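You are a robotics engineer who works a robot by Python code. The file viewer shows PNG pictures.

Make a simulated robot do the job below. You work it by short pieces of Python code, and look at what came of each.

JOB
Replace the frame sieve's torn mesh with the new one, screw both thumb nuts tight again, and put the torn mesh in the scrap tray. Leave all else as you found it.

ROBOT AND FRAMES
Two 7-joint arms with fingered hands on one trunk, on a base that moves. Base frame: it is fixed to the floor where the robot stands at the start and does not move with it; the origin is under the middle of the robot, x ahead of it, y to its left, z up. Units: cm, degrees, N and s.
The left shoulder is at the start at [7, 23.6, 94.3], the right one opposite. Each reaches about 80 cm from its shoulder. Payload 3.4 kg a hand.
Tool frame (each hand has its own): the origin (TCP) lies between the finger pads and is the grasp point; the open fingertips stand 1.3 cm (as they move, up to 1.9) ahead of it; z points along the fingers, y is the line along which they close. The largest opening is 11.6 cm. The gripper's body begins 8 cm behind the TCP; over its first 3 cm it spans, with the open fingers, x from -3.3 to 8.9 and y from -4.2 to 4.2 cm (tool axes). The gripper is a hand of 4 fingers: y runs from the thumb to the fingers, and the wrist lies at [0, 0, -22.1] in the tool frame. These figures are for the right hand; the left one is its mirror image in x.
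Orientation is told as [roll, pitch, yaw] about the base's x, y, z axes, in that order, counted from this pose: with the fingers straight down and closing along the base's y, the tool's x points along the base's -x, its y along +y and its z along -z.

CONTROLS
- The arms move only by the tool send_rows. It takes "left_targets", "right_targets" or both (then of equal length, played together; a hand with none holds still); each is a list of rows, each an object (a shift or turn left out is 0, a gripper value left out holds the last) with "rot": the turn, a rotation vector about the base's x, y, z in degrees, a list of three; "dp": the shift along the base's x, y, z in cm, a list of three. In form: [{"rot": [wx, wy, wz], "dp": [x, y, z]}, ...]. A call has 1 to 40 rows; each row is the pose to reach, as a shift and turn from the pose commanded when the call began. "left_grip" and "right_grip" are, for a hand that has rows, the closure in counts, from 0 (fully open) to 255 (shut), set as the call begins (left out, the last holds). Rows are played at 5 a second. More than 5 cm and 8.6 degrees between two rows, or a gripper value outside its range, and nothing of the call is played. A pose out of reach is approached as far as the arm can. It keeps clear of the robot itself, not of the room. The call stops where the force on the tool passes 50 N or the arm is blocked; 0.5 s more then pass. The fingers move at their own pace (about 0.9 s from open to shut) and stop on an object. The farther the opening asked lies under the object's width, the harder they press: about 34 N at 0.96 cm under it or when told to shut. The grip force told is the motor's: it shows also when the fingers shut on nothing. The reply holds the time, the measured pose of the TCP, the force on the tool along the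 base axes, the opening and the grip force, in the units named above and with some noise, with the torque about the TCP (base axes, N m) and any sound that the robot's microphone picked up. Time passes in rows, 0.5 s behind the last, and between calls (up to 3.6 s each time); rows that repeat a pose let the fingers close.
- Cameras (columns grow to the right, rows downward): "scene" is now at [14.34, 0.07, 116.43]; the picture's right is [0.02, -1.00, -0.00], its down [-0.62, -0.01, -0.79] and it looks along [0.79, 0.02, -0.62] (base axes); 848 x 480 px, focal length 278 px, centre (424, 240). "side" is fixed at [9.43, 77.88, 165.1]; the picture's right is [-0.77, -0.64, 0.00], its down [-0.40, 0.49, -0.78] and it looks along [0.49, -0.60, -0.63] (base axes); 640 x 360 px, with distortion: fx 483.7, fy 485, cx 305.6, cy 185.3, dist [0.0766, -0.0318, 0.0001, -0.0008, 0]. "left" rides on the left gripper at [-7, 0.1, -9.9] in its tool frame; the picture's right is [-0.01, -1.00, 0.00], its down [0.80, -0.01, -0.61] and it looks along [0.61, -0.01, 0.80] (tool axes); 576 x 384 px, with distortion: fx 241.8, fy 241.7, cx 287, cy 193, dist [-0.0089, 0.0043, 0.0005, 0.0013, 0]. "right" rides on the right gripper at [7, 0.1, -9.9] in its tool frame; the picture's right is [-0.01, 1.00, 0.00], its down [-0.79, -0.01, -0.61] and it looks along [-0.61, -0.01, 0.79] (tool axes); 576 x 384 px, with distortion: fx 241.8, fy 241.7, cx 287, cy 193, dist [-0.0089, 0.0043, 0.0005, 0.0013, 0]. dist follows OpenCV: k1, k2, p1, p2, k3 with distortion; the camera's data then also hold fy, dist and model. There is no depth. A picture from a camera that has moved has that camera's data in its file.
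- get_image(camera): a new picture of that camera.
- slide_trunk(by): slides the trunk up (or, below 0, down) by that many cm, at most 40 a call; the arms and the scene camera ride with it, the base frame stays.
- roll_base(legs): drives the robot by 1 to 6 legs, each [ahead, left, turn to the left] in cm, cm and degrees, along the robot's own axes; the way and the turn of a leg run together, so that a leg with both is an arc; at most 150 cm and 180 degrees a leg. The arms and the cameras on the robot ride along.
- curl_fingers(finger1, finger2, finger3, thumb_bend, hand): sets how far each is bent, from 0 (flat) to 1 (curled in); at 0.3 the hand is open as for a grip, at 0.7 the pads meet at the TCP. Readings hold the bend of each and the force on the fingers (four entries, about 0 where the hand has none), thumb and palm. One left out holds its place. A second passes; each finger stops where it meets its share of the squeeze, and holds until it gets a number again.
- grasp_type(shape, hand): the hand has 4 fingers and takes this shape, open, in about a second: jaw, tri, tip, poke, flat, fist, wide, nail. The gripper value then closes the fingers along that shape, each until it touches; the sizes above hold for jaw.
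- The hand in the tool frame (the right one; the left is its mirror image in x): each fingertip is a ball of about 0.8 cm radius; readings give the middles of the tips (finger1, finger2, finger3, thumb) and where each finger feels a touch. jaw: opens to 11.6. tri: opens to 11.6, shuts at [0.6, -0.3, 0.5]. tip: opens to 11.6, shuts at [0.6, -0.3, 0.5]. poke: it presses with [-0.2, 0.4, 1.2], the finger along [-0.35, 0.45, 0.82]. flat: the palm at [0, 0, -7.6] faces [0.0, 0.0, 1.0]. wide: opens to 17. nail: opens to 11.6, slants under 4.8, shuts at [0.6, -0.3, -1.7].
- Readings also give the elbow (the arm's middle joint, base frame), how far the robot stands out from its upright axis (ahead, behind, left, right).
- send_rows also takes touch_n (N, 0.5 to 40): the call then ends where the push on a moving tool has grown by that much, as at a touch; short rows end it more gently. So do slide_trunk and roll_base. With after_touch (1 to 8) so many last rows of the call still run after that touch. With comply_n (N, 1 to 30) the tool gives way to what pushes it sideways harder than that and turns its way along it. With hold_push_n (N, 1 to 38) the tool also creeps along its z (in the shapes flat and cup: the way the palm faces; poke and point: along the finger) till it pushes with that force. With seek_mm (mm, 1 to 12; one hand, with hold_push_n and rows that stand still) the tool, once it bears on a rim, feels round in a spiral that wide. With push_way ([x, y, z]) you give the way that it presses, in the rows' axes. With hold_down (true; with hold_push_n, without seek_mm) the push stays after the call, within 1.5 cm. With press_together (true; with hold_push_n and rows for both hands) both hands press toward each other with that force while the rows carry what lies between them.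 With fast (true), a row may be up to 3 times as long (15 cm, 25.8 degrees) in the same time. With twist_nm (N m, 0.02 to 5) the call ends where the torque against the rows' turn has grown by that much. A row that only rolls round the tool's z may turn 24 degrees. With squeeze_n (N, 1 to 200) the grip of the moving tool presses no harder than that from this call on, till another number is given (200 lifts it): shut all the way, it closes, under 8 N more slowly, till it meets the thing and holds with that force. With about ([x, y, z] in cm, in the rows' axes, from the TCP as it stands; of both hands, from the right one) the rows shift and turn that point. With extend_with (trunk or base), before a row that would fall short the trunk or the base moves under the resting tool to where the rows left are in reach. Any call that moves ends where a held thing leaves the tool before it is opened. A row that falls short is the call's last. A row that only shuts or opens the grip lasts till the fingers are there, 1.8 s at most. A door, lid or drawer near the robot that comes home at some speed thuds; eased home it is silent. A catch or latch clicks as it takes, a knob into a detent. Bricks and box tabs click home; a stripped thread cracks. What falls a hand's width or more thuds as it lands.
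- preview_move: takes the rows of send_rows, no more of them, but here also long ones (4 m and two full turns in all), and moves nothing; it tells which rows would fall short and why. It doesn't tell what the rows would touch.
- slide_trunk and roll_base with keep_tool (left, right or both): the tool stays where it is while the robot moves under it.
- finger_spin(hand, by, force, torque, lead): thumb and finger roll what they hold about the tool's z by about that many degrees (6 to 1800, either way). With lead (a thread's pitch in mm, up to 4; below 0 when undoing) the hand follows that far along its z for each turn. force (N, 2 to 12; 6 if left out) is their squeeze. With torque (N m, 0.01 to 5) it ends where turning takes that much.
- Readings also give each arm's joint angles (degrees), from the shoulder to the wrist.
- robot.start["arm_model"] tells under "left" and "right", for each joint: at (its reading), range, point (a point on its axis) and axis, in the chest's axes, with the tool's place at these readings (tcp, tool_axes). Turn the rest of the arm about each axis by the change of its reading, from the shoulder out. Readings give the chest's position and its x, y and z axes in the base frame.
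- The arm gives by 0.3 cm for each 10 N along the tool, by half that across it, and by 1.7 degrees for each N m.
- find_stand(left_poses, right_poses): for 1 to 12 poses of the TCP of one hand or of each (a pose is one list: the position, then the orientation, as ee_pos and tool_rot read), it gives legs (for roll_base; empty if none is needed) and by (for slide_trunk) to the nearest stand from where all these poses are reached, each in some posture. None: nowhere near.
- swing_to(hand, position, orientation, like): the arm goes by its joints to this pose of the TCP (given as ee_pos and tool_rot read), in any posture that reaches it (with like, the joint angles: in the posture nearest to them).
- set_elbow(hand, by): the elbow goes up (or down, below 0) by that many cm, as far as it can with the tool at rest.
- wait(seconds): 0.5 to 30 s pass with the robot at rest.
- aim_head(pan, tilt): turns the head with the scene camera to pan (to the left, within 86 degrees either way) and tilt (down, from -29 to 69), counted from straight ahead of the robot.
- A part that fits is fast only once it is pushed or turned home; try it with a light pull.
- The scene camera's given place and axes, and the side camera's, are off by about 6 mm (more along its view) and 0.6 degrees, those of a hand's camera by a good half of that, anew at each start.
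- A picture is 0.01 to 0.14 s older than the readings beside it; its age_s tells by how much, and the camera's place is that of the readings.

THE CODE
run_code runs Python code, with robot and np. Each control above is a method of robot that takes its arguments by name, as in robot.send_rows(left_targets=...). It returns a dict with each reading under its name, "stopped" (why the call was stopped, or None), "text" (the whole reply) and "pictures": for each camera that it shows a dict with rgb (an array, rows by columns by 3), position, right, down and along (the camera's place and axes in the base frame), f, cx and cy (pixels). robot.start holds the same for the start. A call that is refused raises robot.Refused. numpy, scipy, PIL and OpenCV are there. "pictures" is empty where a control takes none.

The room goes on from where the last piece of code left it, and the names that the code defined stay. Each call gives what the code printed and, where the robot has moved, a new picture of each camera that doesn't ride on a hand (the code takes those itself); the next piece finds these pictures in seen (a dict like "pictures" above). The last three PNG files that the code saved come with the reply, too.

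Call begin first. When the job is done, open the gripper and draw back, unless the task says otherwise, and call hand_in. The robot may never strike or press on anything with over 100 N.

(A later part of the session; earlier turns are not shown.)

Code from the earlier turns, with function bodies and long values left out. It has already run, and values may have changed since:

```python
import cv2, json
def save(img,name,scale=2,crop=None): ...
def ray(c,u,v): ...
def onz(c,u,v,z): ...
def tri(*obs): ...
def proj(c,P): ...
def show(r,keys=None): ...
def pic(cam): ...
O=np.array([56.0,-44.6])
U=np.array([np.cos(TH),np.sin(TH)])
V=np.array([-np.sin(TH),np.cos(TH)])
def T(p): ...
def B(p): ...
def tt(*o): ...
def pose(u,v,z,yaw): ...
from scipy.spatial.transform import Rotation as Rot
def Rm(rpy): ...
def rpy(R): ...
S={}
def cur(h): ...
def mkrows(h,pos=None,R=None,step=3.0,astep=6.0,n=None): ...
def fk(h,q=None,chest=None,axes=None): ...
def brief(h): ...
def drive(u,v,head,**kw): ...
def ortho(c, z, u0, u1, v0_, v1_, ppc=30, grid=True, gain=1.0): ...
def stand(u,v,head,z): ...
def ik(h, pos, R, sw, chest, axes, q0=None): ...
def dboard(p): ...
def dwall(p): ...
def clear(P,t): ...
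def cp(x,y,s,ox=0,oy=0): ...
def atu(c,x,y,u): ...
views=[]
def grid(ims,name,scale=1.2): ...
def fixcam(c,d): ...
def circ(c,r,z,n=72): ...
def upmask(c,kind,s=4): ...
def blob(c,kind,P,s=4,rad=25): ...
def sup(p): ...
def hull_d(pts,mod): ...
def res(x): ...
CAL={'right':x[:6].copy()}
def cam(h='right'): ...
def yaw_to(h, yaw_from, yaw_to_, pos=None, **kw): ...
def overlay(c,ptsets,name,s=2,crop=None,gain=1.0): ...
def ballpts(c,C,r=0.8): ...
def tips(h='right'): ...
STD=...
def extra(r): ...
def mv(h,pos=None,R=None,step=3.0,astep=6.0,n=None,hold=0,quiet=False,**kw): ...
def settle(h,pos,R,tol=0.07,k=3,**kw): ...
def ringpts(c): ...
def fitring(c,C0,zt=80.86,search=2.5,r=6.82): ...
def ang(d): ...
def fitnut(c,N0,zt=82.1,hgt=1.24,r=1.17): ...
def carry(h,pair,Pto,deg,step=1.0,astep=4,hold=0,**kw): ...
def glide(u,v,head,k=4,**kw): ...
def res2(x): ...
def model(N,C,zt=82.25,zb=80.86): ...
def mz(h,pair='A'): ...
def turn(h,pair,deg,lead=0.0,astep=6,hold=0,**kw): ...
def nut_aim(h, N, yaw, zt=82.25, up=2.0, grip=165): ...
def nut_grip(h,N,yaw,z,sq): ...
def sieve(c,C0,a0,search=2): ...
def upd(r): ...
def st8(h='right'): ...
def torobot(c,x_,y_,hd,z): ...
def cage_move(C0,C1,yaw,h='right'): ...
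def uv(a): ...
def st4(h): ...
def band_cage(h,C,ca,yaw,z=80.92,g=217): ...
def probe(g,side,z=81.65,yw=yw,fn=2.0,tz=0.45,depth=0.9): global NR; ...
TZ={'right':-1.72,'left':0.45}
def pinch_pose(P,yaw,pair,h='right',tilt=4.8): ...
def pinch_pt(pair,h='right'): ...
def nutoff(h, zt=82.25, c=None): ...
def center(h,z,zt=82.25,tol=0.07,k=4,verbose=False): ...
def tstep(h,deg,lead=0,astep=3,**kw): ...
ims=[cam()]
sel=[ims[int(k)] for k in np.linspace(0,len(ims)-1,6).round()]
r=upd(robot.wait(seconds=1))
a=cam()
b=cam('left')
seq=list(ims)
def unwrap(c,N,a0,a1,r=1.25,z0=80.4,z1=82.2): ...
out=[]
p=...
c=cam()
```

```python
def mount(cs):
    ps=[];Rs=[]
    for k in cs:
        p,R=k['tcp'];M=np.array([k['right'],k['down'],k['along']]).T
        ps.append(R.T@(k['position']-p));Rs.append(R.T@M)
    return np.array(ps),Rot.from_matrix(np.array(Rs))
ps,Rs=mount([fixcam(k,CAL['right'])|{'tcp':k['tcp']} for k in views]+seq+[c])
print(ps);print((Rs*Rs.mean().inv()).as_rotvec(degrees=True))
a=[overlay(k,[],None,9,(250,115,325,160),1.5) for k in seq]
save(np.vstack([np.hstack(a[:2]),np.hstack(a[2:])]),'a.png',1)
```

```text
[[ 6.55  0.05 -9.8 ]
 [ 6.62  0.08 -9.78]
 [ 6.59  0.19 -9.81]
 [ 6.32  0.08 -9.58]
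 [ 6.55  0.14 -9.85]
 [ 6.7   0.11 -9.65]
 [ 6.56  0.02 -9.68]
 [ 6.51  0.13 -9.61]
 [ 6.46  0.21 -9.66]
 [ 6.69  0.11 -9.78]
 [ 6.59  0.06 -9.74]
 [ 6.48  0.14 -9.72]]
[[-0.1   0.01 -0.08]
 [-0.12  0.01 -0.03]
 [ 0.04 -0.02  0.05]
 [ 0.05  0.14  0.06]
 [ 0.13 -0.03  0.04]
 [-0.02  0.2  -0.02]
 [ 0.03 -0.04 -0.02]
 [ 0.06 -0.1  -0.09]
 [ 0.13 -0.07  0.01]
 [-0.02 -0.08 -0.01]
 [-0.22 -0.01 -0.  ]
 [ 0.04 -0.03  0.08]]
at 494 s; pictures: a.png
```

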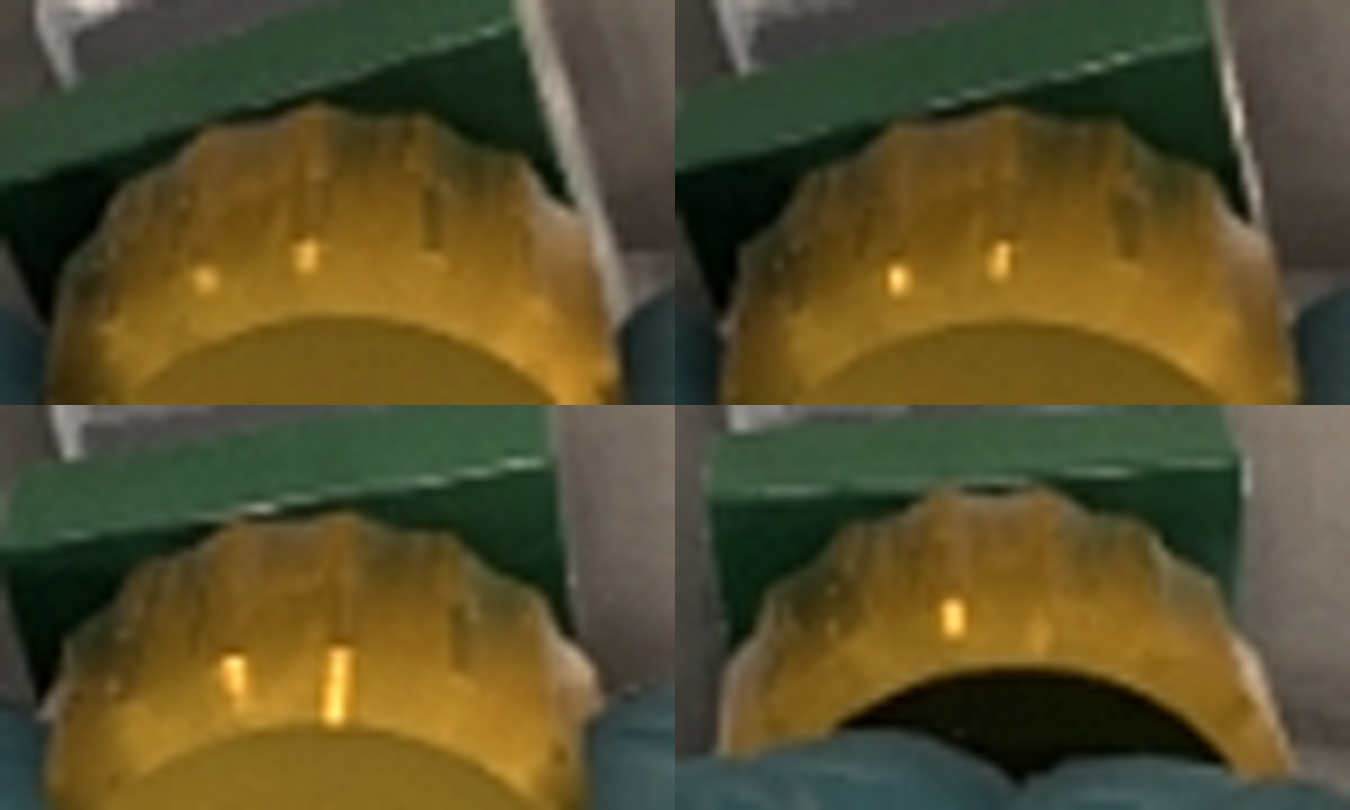

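```python
MNT={'right':(ps.mean(0),Rs.mean().as_matrix())}
def toolpose(c,h):
    pm,Mm=MNT[h];M=np.array([c['right'],c['down'],c['along']]).T;R=M@Mm.T
    return c['position']-R@pm,R
def nutoff(h,zt=82.25,c=None,zP=None):
    c=c or cam(h);p,R=toolpose(c,h);P=T(p+R@np.array([1.9 if h=='right' else -1.9,0,TZ[h]]))
    N,q=fitnut(c,P[:2],zt,1.4,1.23)
    if N is None: return None,None,None
    d=N-P[:2];dw=B(N)-B(P[:2]);nutoff.z=P[2]
    return N,d,np.array([dw@R[:2,0],dw@R[:2,1]])
def center(h,z,zt=82.25,tol=0.06,k=5,verbose=False):
    for i in range(k):
        N,d,dt=nutoff(h,zt)
        if N is None or np.linalg.norm(d)>1.0: raise RuntimeError('nut lost %s'%d)
        dz=z-(pinch_pt('A',h)[2]+nutoff.z)/2
        if verbose: print('   off',dt,round(dz,2))
        if (np.linalg.norm(d)<tol and abs(dz)<0.08) or i==k-1: break
        sh=np.r_[B(d)-B([0,0]),dz if abs(dz)>0.05 else 0]*0.85
        upd(robot.send_rows(**{h+'_targets':[{'dp':sh.tolist()}]*2}))
    return N,dt
p,R=cur('right');mv('right',p+[0,0,2.5],quiet=True)
upd(robot.grasp_type(shape='tip',hand='right'));TZ['right']=0.45
mv('right',n=1,hold=2,right_grip=172,quiet=True)
NR=nut_aim('right',np.array([36.95,10.24]),85,grip=172)
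p,R=pinch_pose([*NR,81.55],85,'A');r=mv('right',p,R,step=0.4,touch_n=3,quiet=True)
NR,dt=center('right',81.48,verbose=True);st8()
ims=[cam()]
r=mv('right',n=1,hold=3,right_grip=255,squeeze_n=16,quiet=True);st8();ims.append(cam())
upd(robot.wait(seconds=1));st8();ims.append(cam())
grid([overlay(k,[],None,4,(200,70,380,230)) for k in ims],'a.png',1)
```

```text
nut [36.88 10.31] 0.45 d [-0.07  0.07]
   off [ 0.08 -0.05] -0.03
   off [-0.06  0.04] -0.11
   off [ 0.01 -0.07] 0.07
   off [-0.02 -0.01] 0.05
  P [36.85 10.27 81.45] yaw 85.1 tips [1.88, 2.69, 0.51] [1.85, -2.7, 0.53] touch None None ff 0.0 0.1 F [-0.6, -0.6, -0.5] Mz 0.04 other [0.0, -0.2, -0.2]
right stop: stopped in row 4 (right hand): the force on the tool passed its limit at 58 N (the readings are from after the stop); the commanded pose is now the measured one | T [37.99 11.72 82.62] B [85.48, -17.92, 82.62] rot [-0.5, -3.8, 85.0] F [-2.5, -0.4, 16.7] M [-0.48, -0.07, -0.03] w 1.2 ff 15.9
   q [73.0, 13.6, -95.3, 51.8, -94.8, 69.8, 36.1] sh [-11.72  27.26 122.41] el [  8.     9.97 114.12] wr [ 36.96  10.64 104.6 ] t 505.8
   >> ['stops so far: 1, the hardest at 58 N', 'stopped in row 4 (right hand): the force on the tool passed its limit at 58 N (the readings are from after the stop); the commanded pose is now the measured one']
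  P [37.06 10.1  82.05] yaw 85.0 tips [1.87, 0.42, -0.28] [1.85, -0.34, -0.29] touch None None ff 0.0 0.0 F [-2.5, -0.4, 16.7] Mz 0.016 other [-0.9, 0.1, -0.7]
  P [36.95  9.97 82.48] yaw 84.9 tips [1.89, 0.82, 0.08] [1.81, -1.07, 0.32] touch None None ff 0.0 0.0 F [-2.7, -0.8, 13.2] Mz -0.231 other [-1.2, -0.7, 3.4]
at 507 s; hardest force stop 58 N; pictures: scene, side, a.png
```

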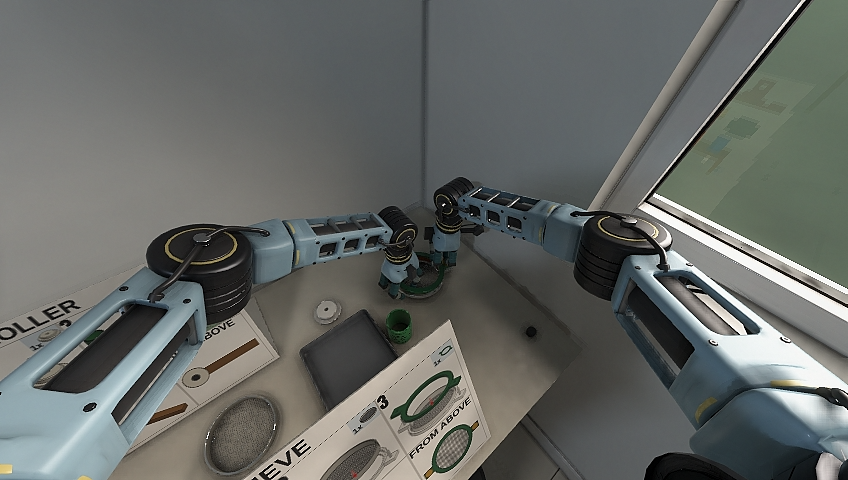

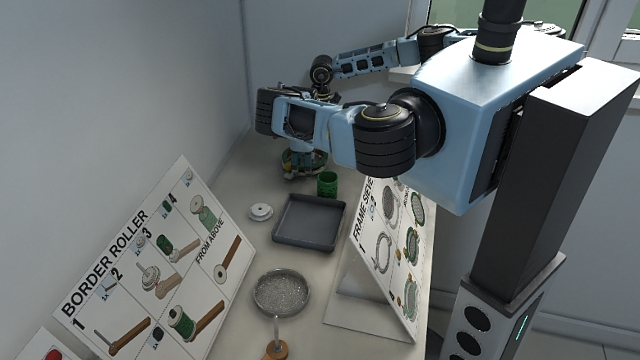

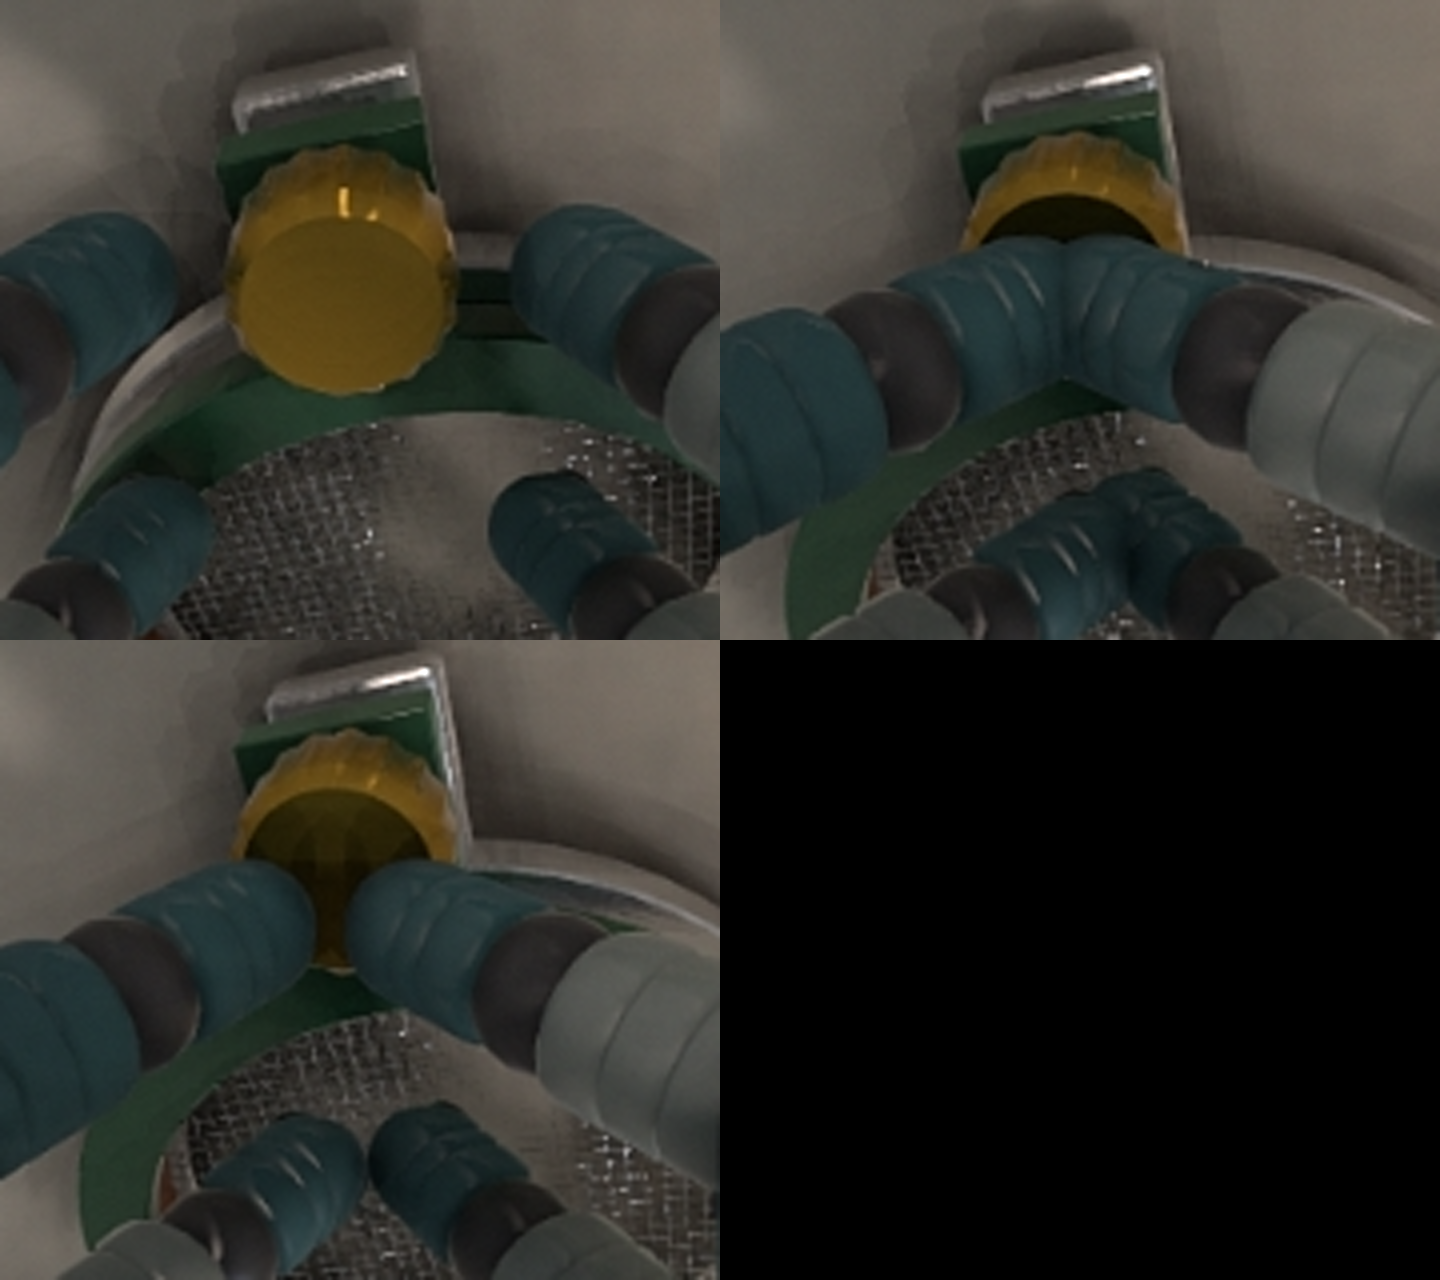

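```python
p,R=cur('right');mv('right',p+[0,0,3],step=0.7,quiet=True);mv('right',n=1,hold=2,right_grip=172,quiet=True)
p,R=pinch_pose([*NR,85.5],100,'A');mv('right',p,R,quiet=True,hold=1)
c=cam();N,q=fitnut(c,NR,82.25,1.4,1.23);print(N,q,fitring(c,N+8.25*uv(78),search=1.5));st4('left')
grid([c,cam('left')],'a.png',1.5)
```

```text
right stop: stopped in row 5 (right hand): the held thing left the tool; the commanded pose is now the measured one | T [38.01 11.64 85.3 ] B [85.53, -17.99, 85.3] rot [-0.5, -4.8, 84.8] F [0.1, -0.2, 0.4] M [-0.01, 0.0, 0.01] w 0.0 ff 16.3
   q [75.3, 16.2, -94.1, 56.2, -93.9, 72.0, 37.5] sh [-11.79  27.24 122.6 ] el [  7.38   8.85 115.5 ] wr [ 36.75  10.23 107.44] t 508.8
   >> ['stops so far: 1, the hardest at 58 N', 'stopped in row 5 (right hand): the held thing left the tool; the commanded pose is now the measured one']
   >> ['stops so far: 1, the hardest at 58 N']
   >> ['stops so far: 1, the hardest at 58 N']
[36.38 10.34] 0.54 (array([39.29, 18.02]), 36)
   left tcp [38.41 23.93 80.87] w 1.8 gf 0.1 tips [[1.74, 0.51], [1.68, 0.46], [-1.69, 0.33], [-1.71, 0.53]] ff [0.1, 0.1, 0.0, 0.1, 0.1, 0.0] F [0.0, -0.6, -1.1] touch None
at 511 s; pictures: scene, side, a.png
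```

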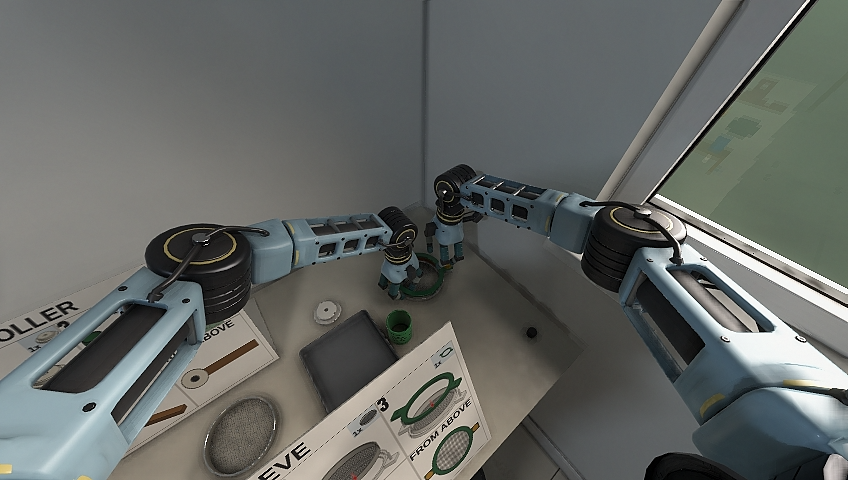

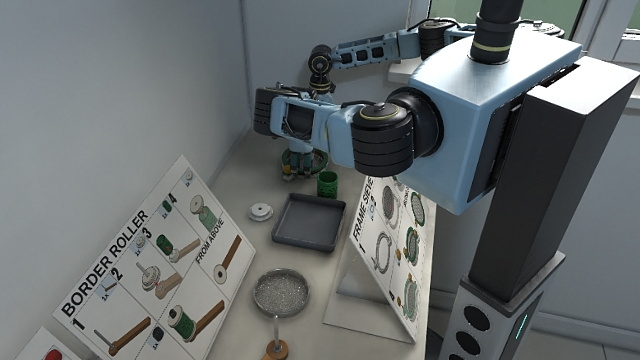

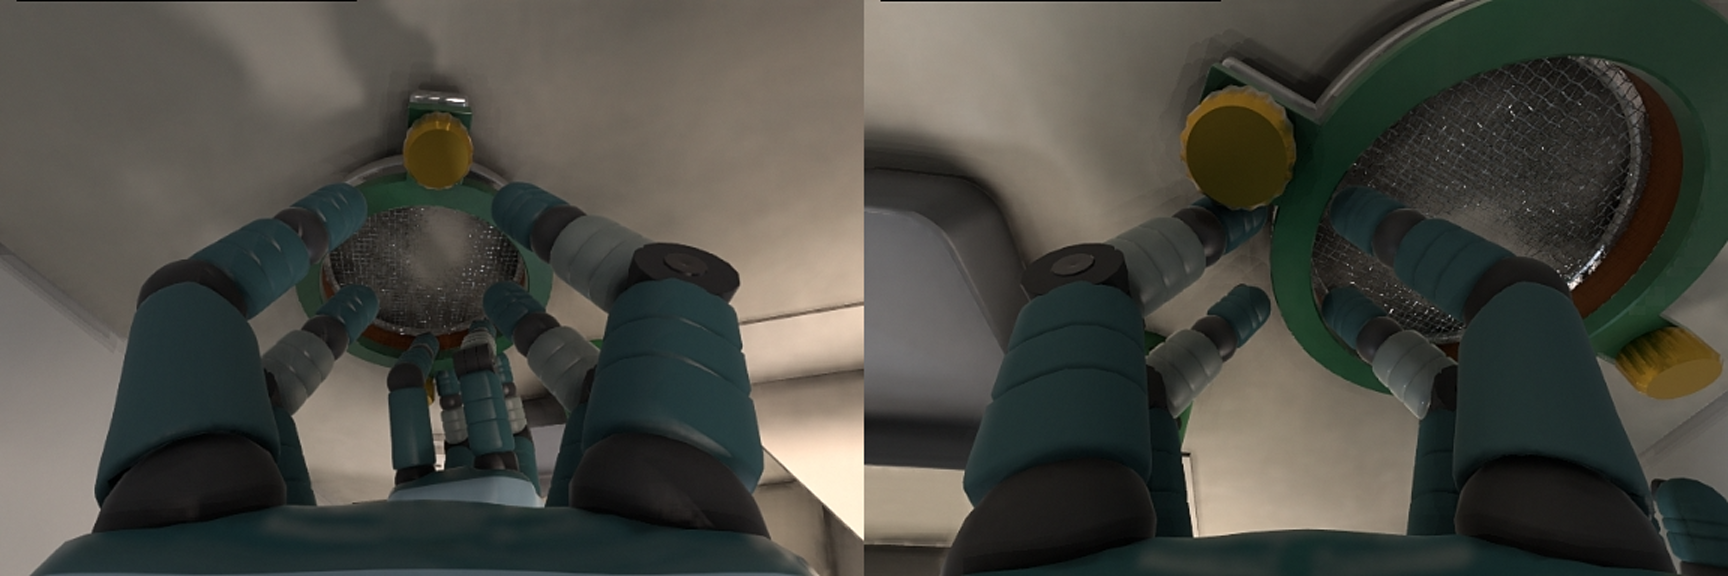

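```python
STD=STD+('stops so far',)
NR=N
p,R=pinch_pose([*NR,84.2],80,'A');mv('right',p,R,quiet=True,hold=1)
NR,dt=center('right',84.0,verbose=True)
mv('right',n=1,hold=3,right_grip=249,quiet=True);print(S['right_fingertips'])
p,R=cur('right');r=mv('right',p+[0,0,-1.5],step=0.08,touch_n=2,quiet=True)
r=upd(robot.send_rows(right_targets=[{'dp':[0,0,0]}]*8,hold_push_n=12,push_way=[0,0,-1]));extra(r);st8();print(S['right_mean force'],tips()[:,2])
ims=[cam()]
def pstep(h,deg,F,astep=3,hold=0):
    n=max(1,int(np.ceil(abs(deg)/astep)));ab=(pinch_pt('A',h)-cur(h)[0]).tolist()
    rows=[{'rot':[0,0,deg*(i+1)/n]} for i in range(n)];rows+=[rows[-1]]*hold
    r=upd(robot.send_rows(**{h+'_targets':rows},about=ab,hold_push_n=F,push_way=[0,0,-1]));extra(r)
    o='left' if h=='right' else 'right';ft=S[h+'_fingertips']
    print('yaw %.1f Mz %.3f'%(S[h+'_tool_rot'][2],mz(h)),'tips',ft[0],ft[3],'ff',S[h+'_finger forces'][0],S[h+'_finger forces'][4],'F',S[h+'_ft_force'],'oth',S[o+'_ft_force'],'P',T(pinch_pt('A',h)))
    return r
for i in range(3):
    r=pstep('right',5,12);ims.append(cam())
    if r['stopped']: break
grid([overlay(k,[],None,7,(235,80,335,170),1.4) for k in ims],'a.png',1)
```

```text
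off [-0.19 -0.05] -0.19
   off [-0.    0.03] -0.09
   off [-0.03 -0.03] -0.05
[[1.98, 0.98, 0.42], [-1.89, 0.92, 0.48], [-1.92, -1.02, 0.53], [1.91, -0.88, 0.53]]
right stop: stopped in row 19 (right hand): the force on the tool changed by as much as was asked; the commanded pose now lies on the row's line, as far along as the tool got | T [37.48 11.82 83.69] B [84.97, -18.05, 83.69] rot [-0.7, -3.9, 80.0] F [1.4, 0.4, 4.1] M [-0.07, 0.01, -0.02] w 0.22 ff 0.1
   q [74.0, 15.9, -95.0, 56.2, -95.6, 70.6, 43.3] sh [-11.98  27.41 122.53] el [  7.14   9.21 114.81] wr [ 36.25  10.89 105.9 ] t 520.0
   >> ["stopped in row 19 (right hand): the force on the tool changed by as much as was asked; the commanded pose now lies on the row's line, as far along as the tool got"]
  P [36.33 10.25 83.04] yaw 80.0 tips [1.93, 0.91, 0.48] [1.77, -0.9, 0.44] touch [2.3, 1.02, 1.27] [2.28, -1.0, 1.27] ff 3.8 7.3 F [1.2, -1.7, 11.4] Mz -0.017 other [0.3, -0.1, -0.3]
[1.05, -0.94, 10.51] [83.   83.27 83.23 83.06]
yaw 84.8 Mz -0.018 tips [1.95, 0.87, 0.49] [1.77, -0.9, 0.44] ff 6.9 5.5 F [-0.2, -1.2, 12.4] oth [-0.3, -0.4, -0.5] P [36.4  10.31 83.07]
yaw 89.8 Mz -0.043 tips [1.93, 1.08, 0.5] [1.93, -1.0, 0.47] ff 6.2 6.8 F [-0.9, -1.4, 13.9] oth [0.2, 0.0, -0.9] P [36.44 10.48 83.05]
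yaw 94.7 Mz -0.043 tips [1.85, 0.88, 0.51] [1.87, -0.81, 0.49] ff 6.3 5.3 F [-0.9, 0.0, 11.9] oth [0.6, -0.9, -0.5] P [36.49 10.4  83.11]
at 525 s; pictures: scene, side, a.png
```

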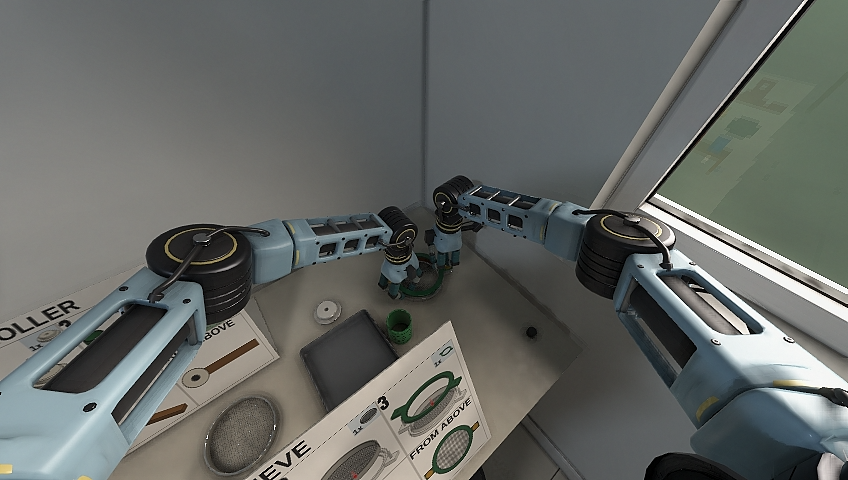

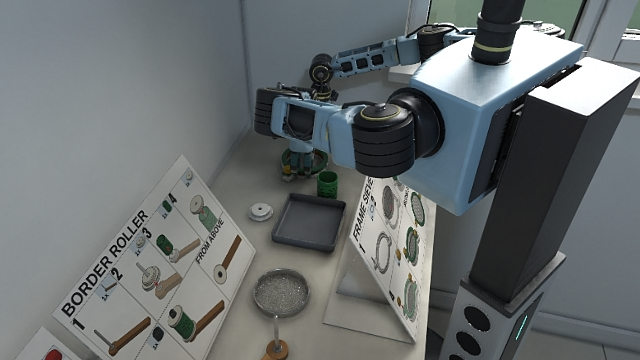

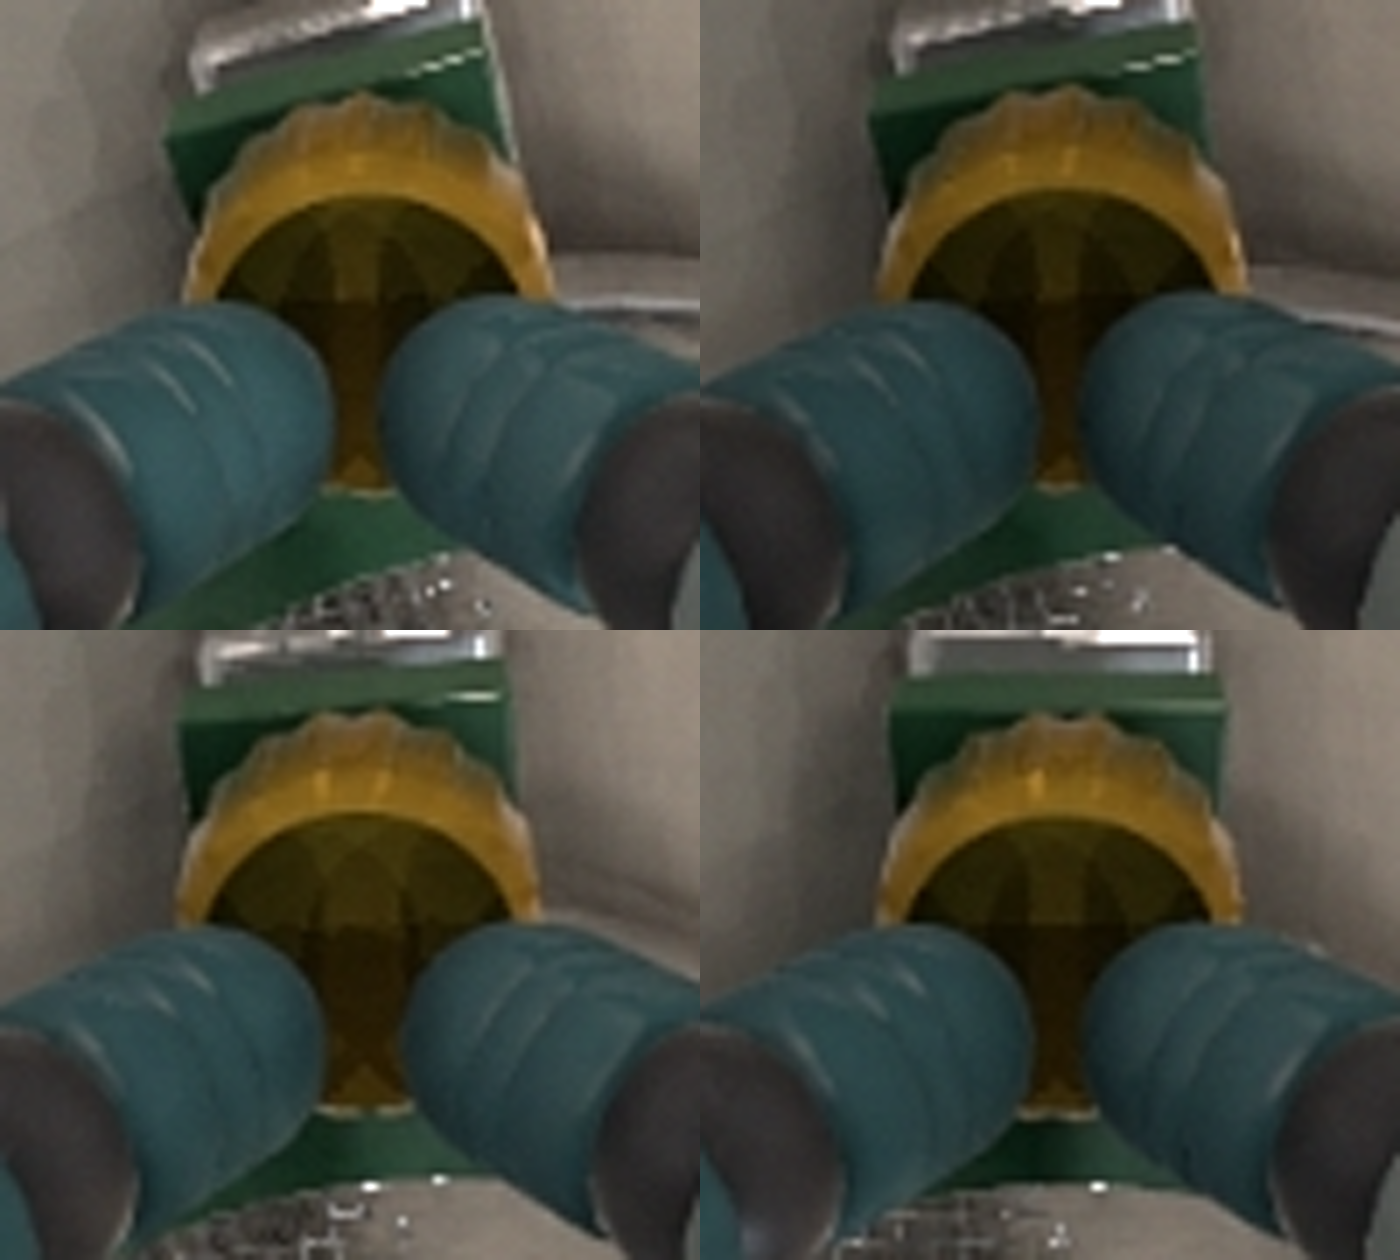

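```python
p,R=cur('right');mv('right',p+[0,0,1.2],step=0.4,quiet=True)
upd(robot.grasp_type(shape='jaw',hand='right')) if False else None
p,R=pinch_pose([*NR,86],80,'A');mv('right',p,R,quiet=True)
mv('right',n=1,hold=2,right_grip=172,quiet=True)
p,R=pinch_pose([*(NR-2*uv(78)),88.5],80,'A');mv('right',p,R,quiet=True)
upd(robot.grasp_type(shape='jaw',hand='right'))
mv('right',n=1,hold=2,right_grip=172,quiet=True)
p,R=pinch_pose([*NR,84.2],80,'A');mv('right',p,R,quiet=True,hold=1)
NR,dt=center('right',84.0)
mv('right',n=1,hold=3,right_grip=249,quiet=True);print(S['right_fingertips'])
p,R=cur('right');r=mv('right',p+[0,0,-1.5],step=0.08,touch_n=2,quiet=True);st8()
r=upd(robot.send_rows(right_targets=[{'dp':[0,0,0]}]*8,hold_push_n=12,push_way=[0,0,-1]));extra(r);st8();print(S['right_mean force'],tips()[:,2])
ims=[cam()]
for i in range(3):
    r=pstep('right',5,12);ims.append(cam())
    if r['stopped']: break
grid([overlay(k,[],None,7,(235,80,335,170),1.4) for k in ims],'a.png',1)
```

```text
[[1.86, 0.91, 0.39], [-1.89, 0.93, 0.41], [-1.84, -0.89, 0.36], [1.87, -1.07, 0.51]]
right stop: stopped in row 12 (right hand): the force on the tool changed by as much as was asked; the commanded pose now lies on the row's line, as far along as the tool got | T [37.51 11.91 83.72] B [84.96, -17.96, 83.72] rot [0.0, -4.6, 80.0] F [0.3, -1.3, 0.2] M [-0.01, 0.02, 0.03] w 0.21 ff 0.1
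   q [73.7, 16.3, -94.2, 56.4, -95.1, 70.9, 42.7] sh [-11.76  27.37 122.57] el [  7.2    9.05 114.74] wr [ 36.36  10.63 105.99] t 538.2
   >> ["stopped in row 12 (right hand): the force on the tool changed by as much as was asked; the commanded pose now lies on the row's line, as far along as the tool got"]
  P [36.44 10.38 83.12] yaw 80.0 tips [1.97, 0.95, 0.52] [1.81, -0.91, 0.51] touch None None ff 0.0 0.3 F [0.3, -1.3, 0.2] Mz 0.02 other [-0.2, 0.3, -0.2]
  P [36.42 10.43 83.09] yaw 79.9 tips [1.88, 0.98, 0.48] [1.91, -0.9, 0.46] touch [2.22, 1.06, 1.27] [2.37, -0.92, 1.36] ff 5.5 8.3 F [0.9, -1.4, 13.8] Mz 0.009 other [-0.2, -0.4, -0.4]
[0.24, -0.43, 10.39] [83.06 83.37 83.46 83.08]
yaw 85.0 Mz 0.009 tips [1.88, 0.98, 0.48] [1.91, -0.9, 0.46] ff 6.3 7.6 F [0.0, -0.7, 12.9] oth [-0.5, 0.3, 0.6] P [36.42 10.44 83.1 ]
yaw 90.1 Mz -0.031 tips [1.82, 0.87, 0.51] [1.97, -0.96, 0.43] ff 6.5 3.8 F [-1.0, -0.7, 10.3] oth [-0.5, -0.6, -0.4] P [36.29 10.39 82.97]
yaw 94.9 Mz -0.059 tips [1.82, 0.87, 0.51] [1.97, -0.96, 0.43] ff 6.0 5.7 F [-0.6, 0.3, 12.9] oth [0.6, 0.6, 0.5] P [36.39 10.43 83.09]
at 543 s; pictures: scene, side, a.png
```

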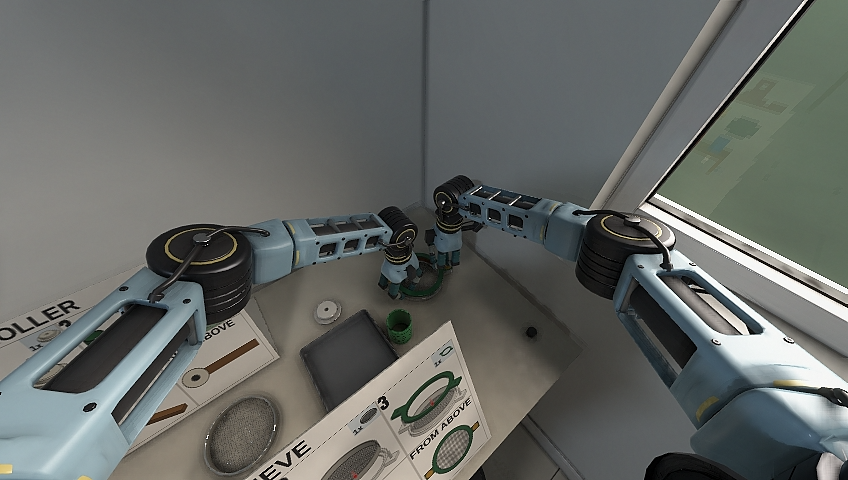

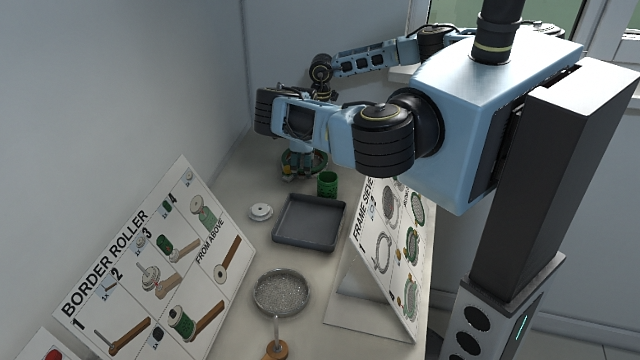

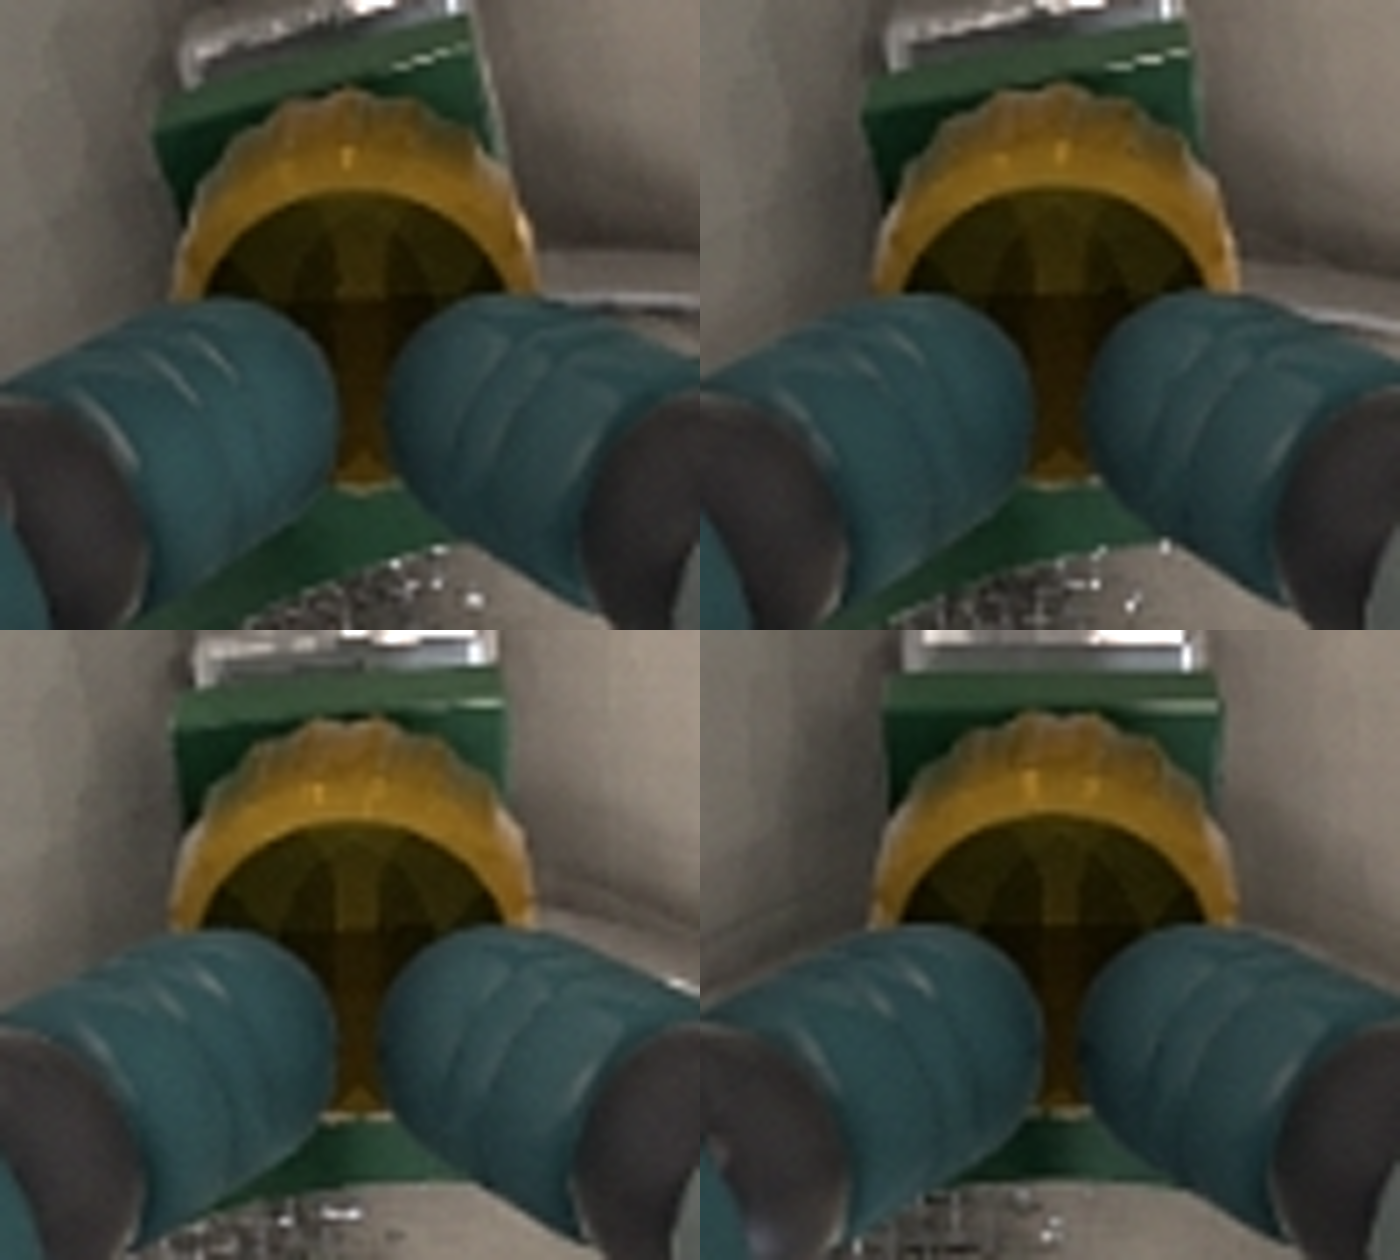

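```python
p,R=cur('right');mv('right',p+[0,0,1.2],step=0.4,quiet=True)
p,R=pinch_pose([*(NR-2*uv(78)),88.5],85,'A');mv('right',p,R,quiet=True)
upd(robot.grasp_type(shape='nail',hand='right'));TZ['right']=-1.75
mv('right',n=1,hold=2,right_grip=170,quiet=True)
p,R=pinch_pose([*NR,84],85,'A');mv('right',p,R,quiet=True,hold=1)
NR,dt=center('right',84.0,k=2)
p,R=pinch_pose([*NR,81.65],85,'A');r=mv('right',p,R,step=0.4,touch_n=3,quiet=True)
NR,dt=center('right',81.55,verbose=True)
def mzavg(h,n=4):
    v=[mz(h)]
    for i in range(n-1): upd(robot.wait(seconds=0.5));v.append(mz(h))
    return round(float(np.mean(v)),3)
def log(h):
    tc=S.get(h+'_touch') or [None]*4;ft=S[h+'_fingertips'];o='left' if h=='right' else 'right'
    print('yaw %.1f Mz %.3f'%(S[h+'_tool_rot'][2],mz(h)),'touch',tc[0],tc[3],'tips',ft[0],ft[3],'ff',S[h+'_finger forces'][0],'F',S[h+'_ft_force'],'oth',S[o+'_ft_force'],'z',round(pinch_pt('A',h)[2],2))
    ok=tc[0] is not None and tc[3] is not None
    if not ok: return False
    return (ft[0][1]-ft[3][1])/2>1.58 and abs((abs(tc[0][0])+abs(tc[3][0]))/2-1.87)<0.32 and abs((ft[0][2]+ft[3][2])/2+1.78)<0.3
def rot(h,deg,lead=0,astep=3,**kw):
    n=max(1,int(np.ceil(abs(deg)/astep)));ab=(pinch_pt('A',h)-cur(h)[0]).tolist()
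    rows=[{'rot':[0,0,deg*(i+1)/n],'dp':[0,0,lead*deg/360*(i+1)/n]} for i in range(n)]
    r=upd(robot.send_rows(**{h+'_targets':rows},about=ab,**kw));extra(r);return r
r=mv('right',n=1,hold=8,right_grip=255,squeeze_n=5,quiet=True);log('right')
r=mv('right',n=1,hold=3,right_grip=255,squeeze_n=10,quiet=True);ok=log('right');print('M0',mzavg('right'))
ims=[cam()]
for i in range(7):
    if not ok: break
    r=rot('right',4,astep=2);ok=log('right') and not r['stopped']
    if ok: print('     Mz avg',mzavg('right',3))
    ims.append(cam())
mv('right',n=1,hold=2,right_grip=175,quiet=True)
a=[overlay(k,[],None,6,(245,105,330,165),1.5) for k in ims];a+=[a[0]*0]*(9-len(a))
save(np.vstack([np.hstack(a[j:j+3]) for j in(0,3,6)]),'a.png',1)
```

```text
!! off by [-0.09 -0.16 -0.65]
   off [ 0.07 -0.  ] -0.12
   off [ 0.03 -0.07] -0.08
   off [0.   0.02] -0.03
yaw 85.2 Mz -0.006 touch [1.84, 1.23, -1.86] [1.94, -1.32, -1.94] tips [1.92, 1.44, -1.82] [1.83, -1.75, -1.86] ff 1.7 F [0.8, 0.3, 0.3] oth [0.3, 0.9, -0.4] z 81.57
yaw 85.2 Mz 0.041 touch [1.69, 1.22, -1.45] [2.04, -1.29, -1.54] tips [1.92, 1.48, -1.86] [1.81, -1.58, -1.93] ff 8.5 F [-1.0, 0.2, 3.1] oth [-0.6, -0.3, -0.5] z 81.67
M0 0.027
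at 560 s; pictures: scene, side, a.png
```

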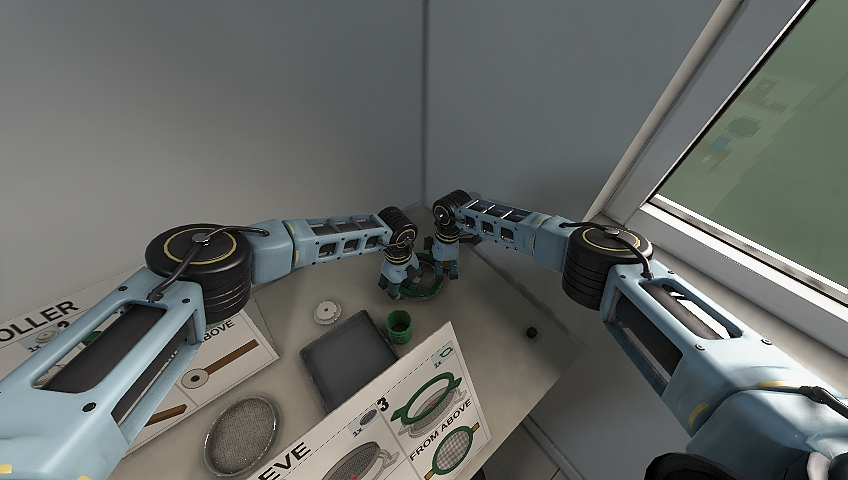

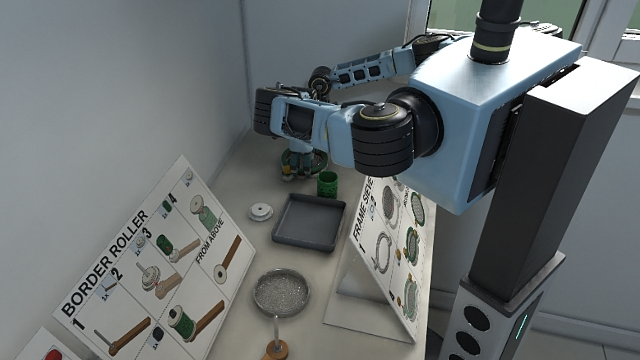

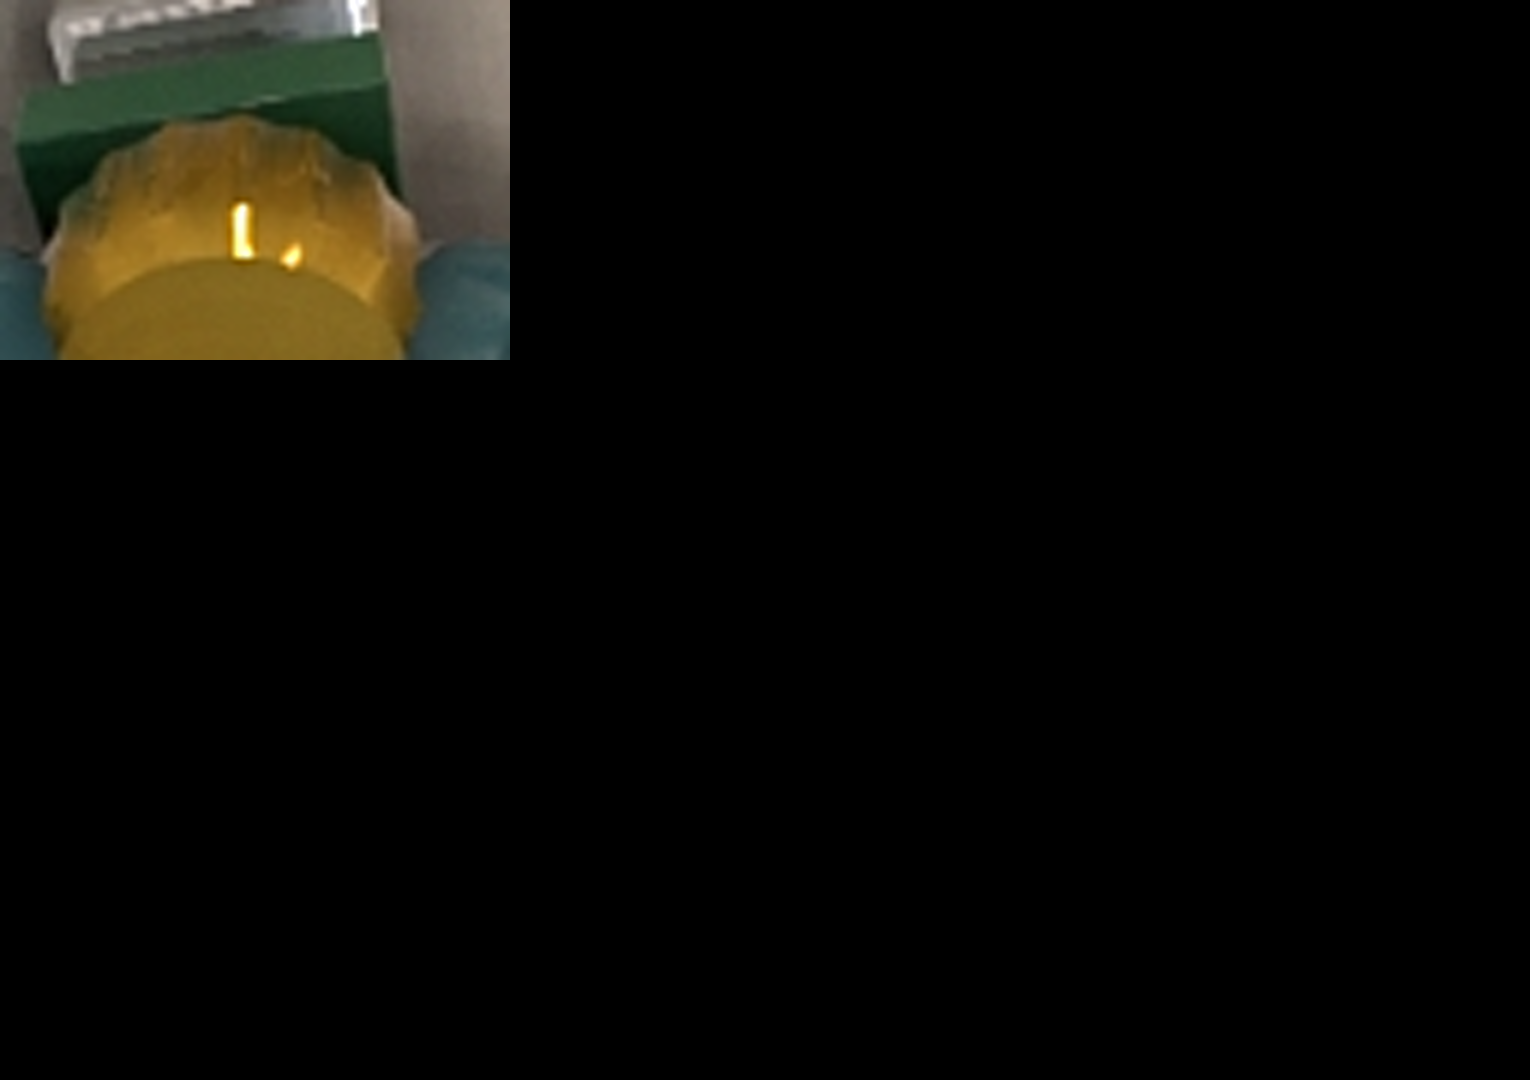

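```python
import inspect
print(brief('left')); print(brief('right'))
print(S.keys())
```

```text
left stop: None | T [38.42 23.88 80.84] B [80.73, -6.72, 80.84] rot [-0.1, 0.2, 31.4] F [-0.7, -0.5, -0.2] M [0.01, 0.03, 0.01] w 1.8 ff 0.0
   q [77.9, 4.4, -110.6, 59.9, -90.0, 65.3, 7.4] sh [ 14.1   66.88 122.58] el [ 36.08  51.8  115.8 ] wr [ 38.48  24.15 103.17] t 559.5
None
right stop: None | T [37.39 12.09 79.91] B [84.78, -17.84, 79.91] rot [-0.1, -4.8, 85.2] F [0.5, 0.0, 0.3] M [0.02, 0.01, -0.02] w 3.66 ff 0.0
   q [69.7, 12.5, -94.6, 48.9, -95.5, 67.4, 34.0] sh [-11.76  27.37 122.62] el [  7.89  10.76 112.89] wr [ 36.44  10.75 102.19] t 559.5
None
dict_keys(['stopped', 'text', 'clock', 'left_ee_pos', 'left_tool_rot', 'left_ft_force', 'left_wrist_torque', 'left_width', 'left_finger_force', 'left_shape', 'left_bend', 'left_finger forces', 'left_fingertips', 'left_joint angles', 'left_elbow', 'right_ee_pos', 'right_tool_rot', 'right_ft_force', 'right_wrist_torque', 'right_width', 'right_finger_force', 'right_shape', 'right_bend', 'right_finger forces', 'right_fingertips', 'right_joint angles', 'right_elbow', 'trunk travel left (down, up)', 'robot x, y, heading', 'stands out', 'chest position', 'chest axes', 'head pan, tilt', "left joints allow a turn about the tool's z of", "right joints allow a turn about the tool's z of", 'right hand out of reach, approached as far as the arm can', 'fingers rolled', 'strokes', 'stopped in row 23 (right hand)', 'stopped in row 2 (left hand)', 'stopped in row 7 (right hand)', 'stopped in row 14 (left hand)', 'left_still pressing with', 'stopped in row 15 (right hand)', 'stopped in row 3 (left hand)', 'stopped in row 2 (right hand)', 'stops so far', 'stopped in row 4 (right hand)', 'stopped in row 5 (right hand)', 'stopped in row 19 (right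 hand)', 'stopped in row 12 (right hand)', 'left_mean force', 'right_mean force'])
at 560 s; pictures: none, as the robot has not moved
```

```python
cR=cam('right');cL=cam('left');save(cR,'r.png');save(cL,'l.png');save(pic('scene'),'s.png',2)
```

```text
at 560 s; pictures: r.png, l.png, s.png
```

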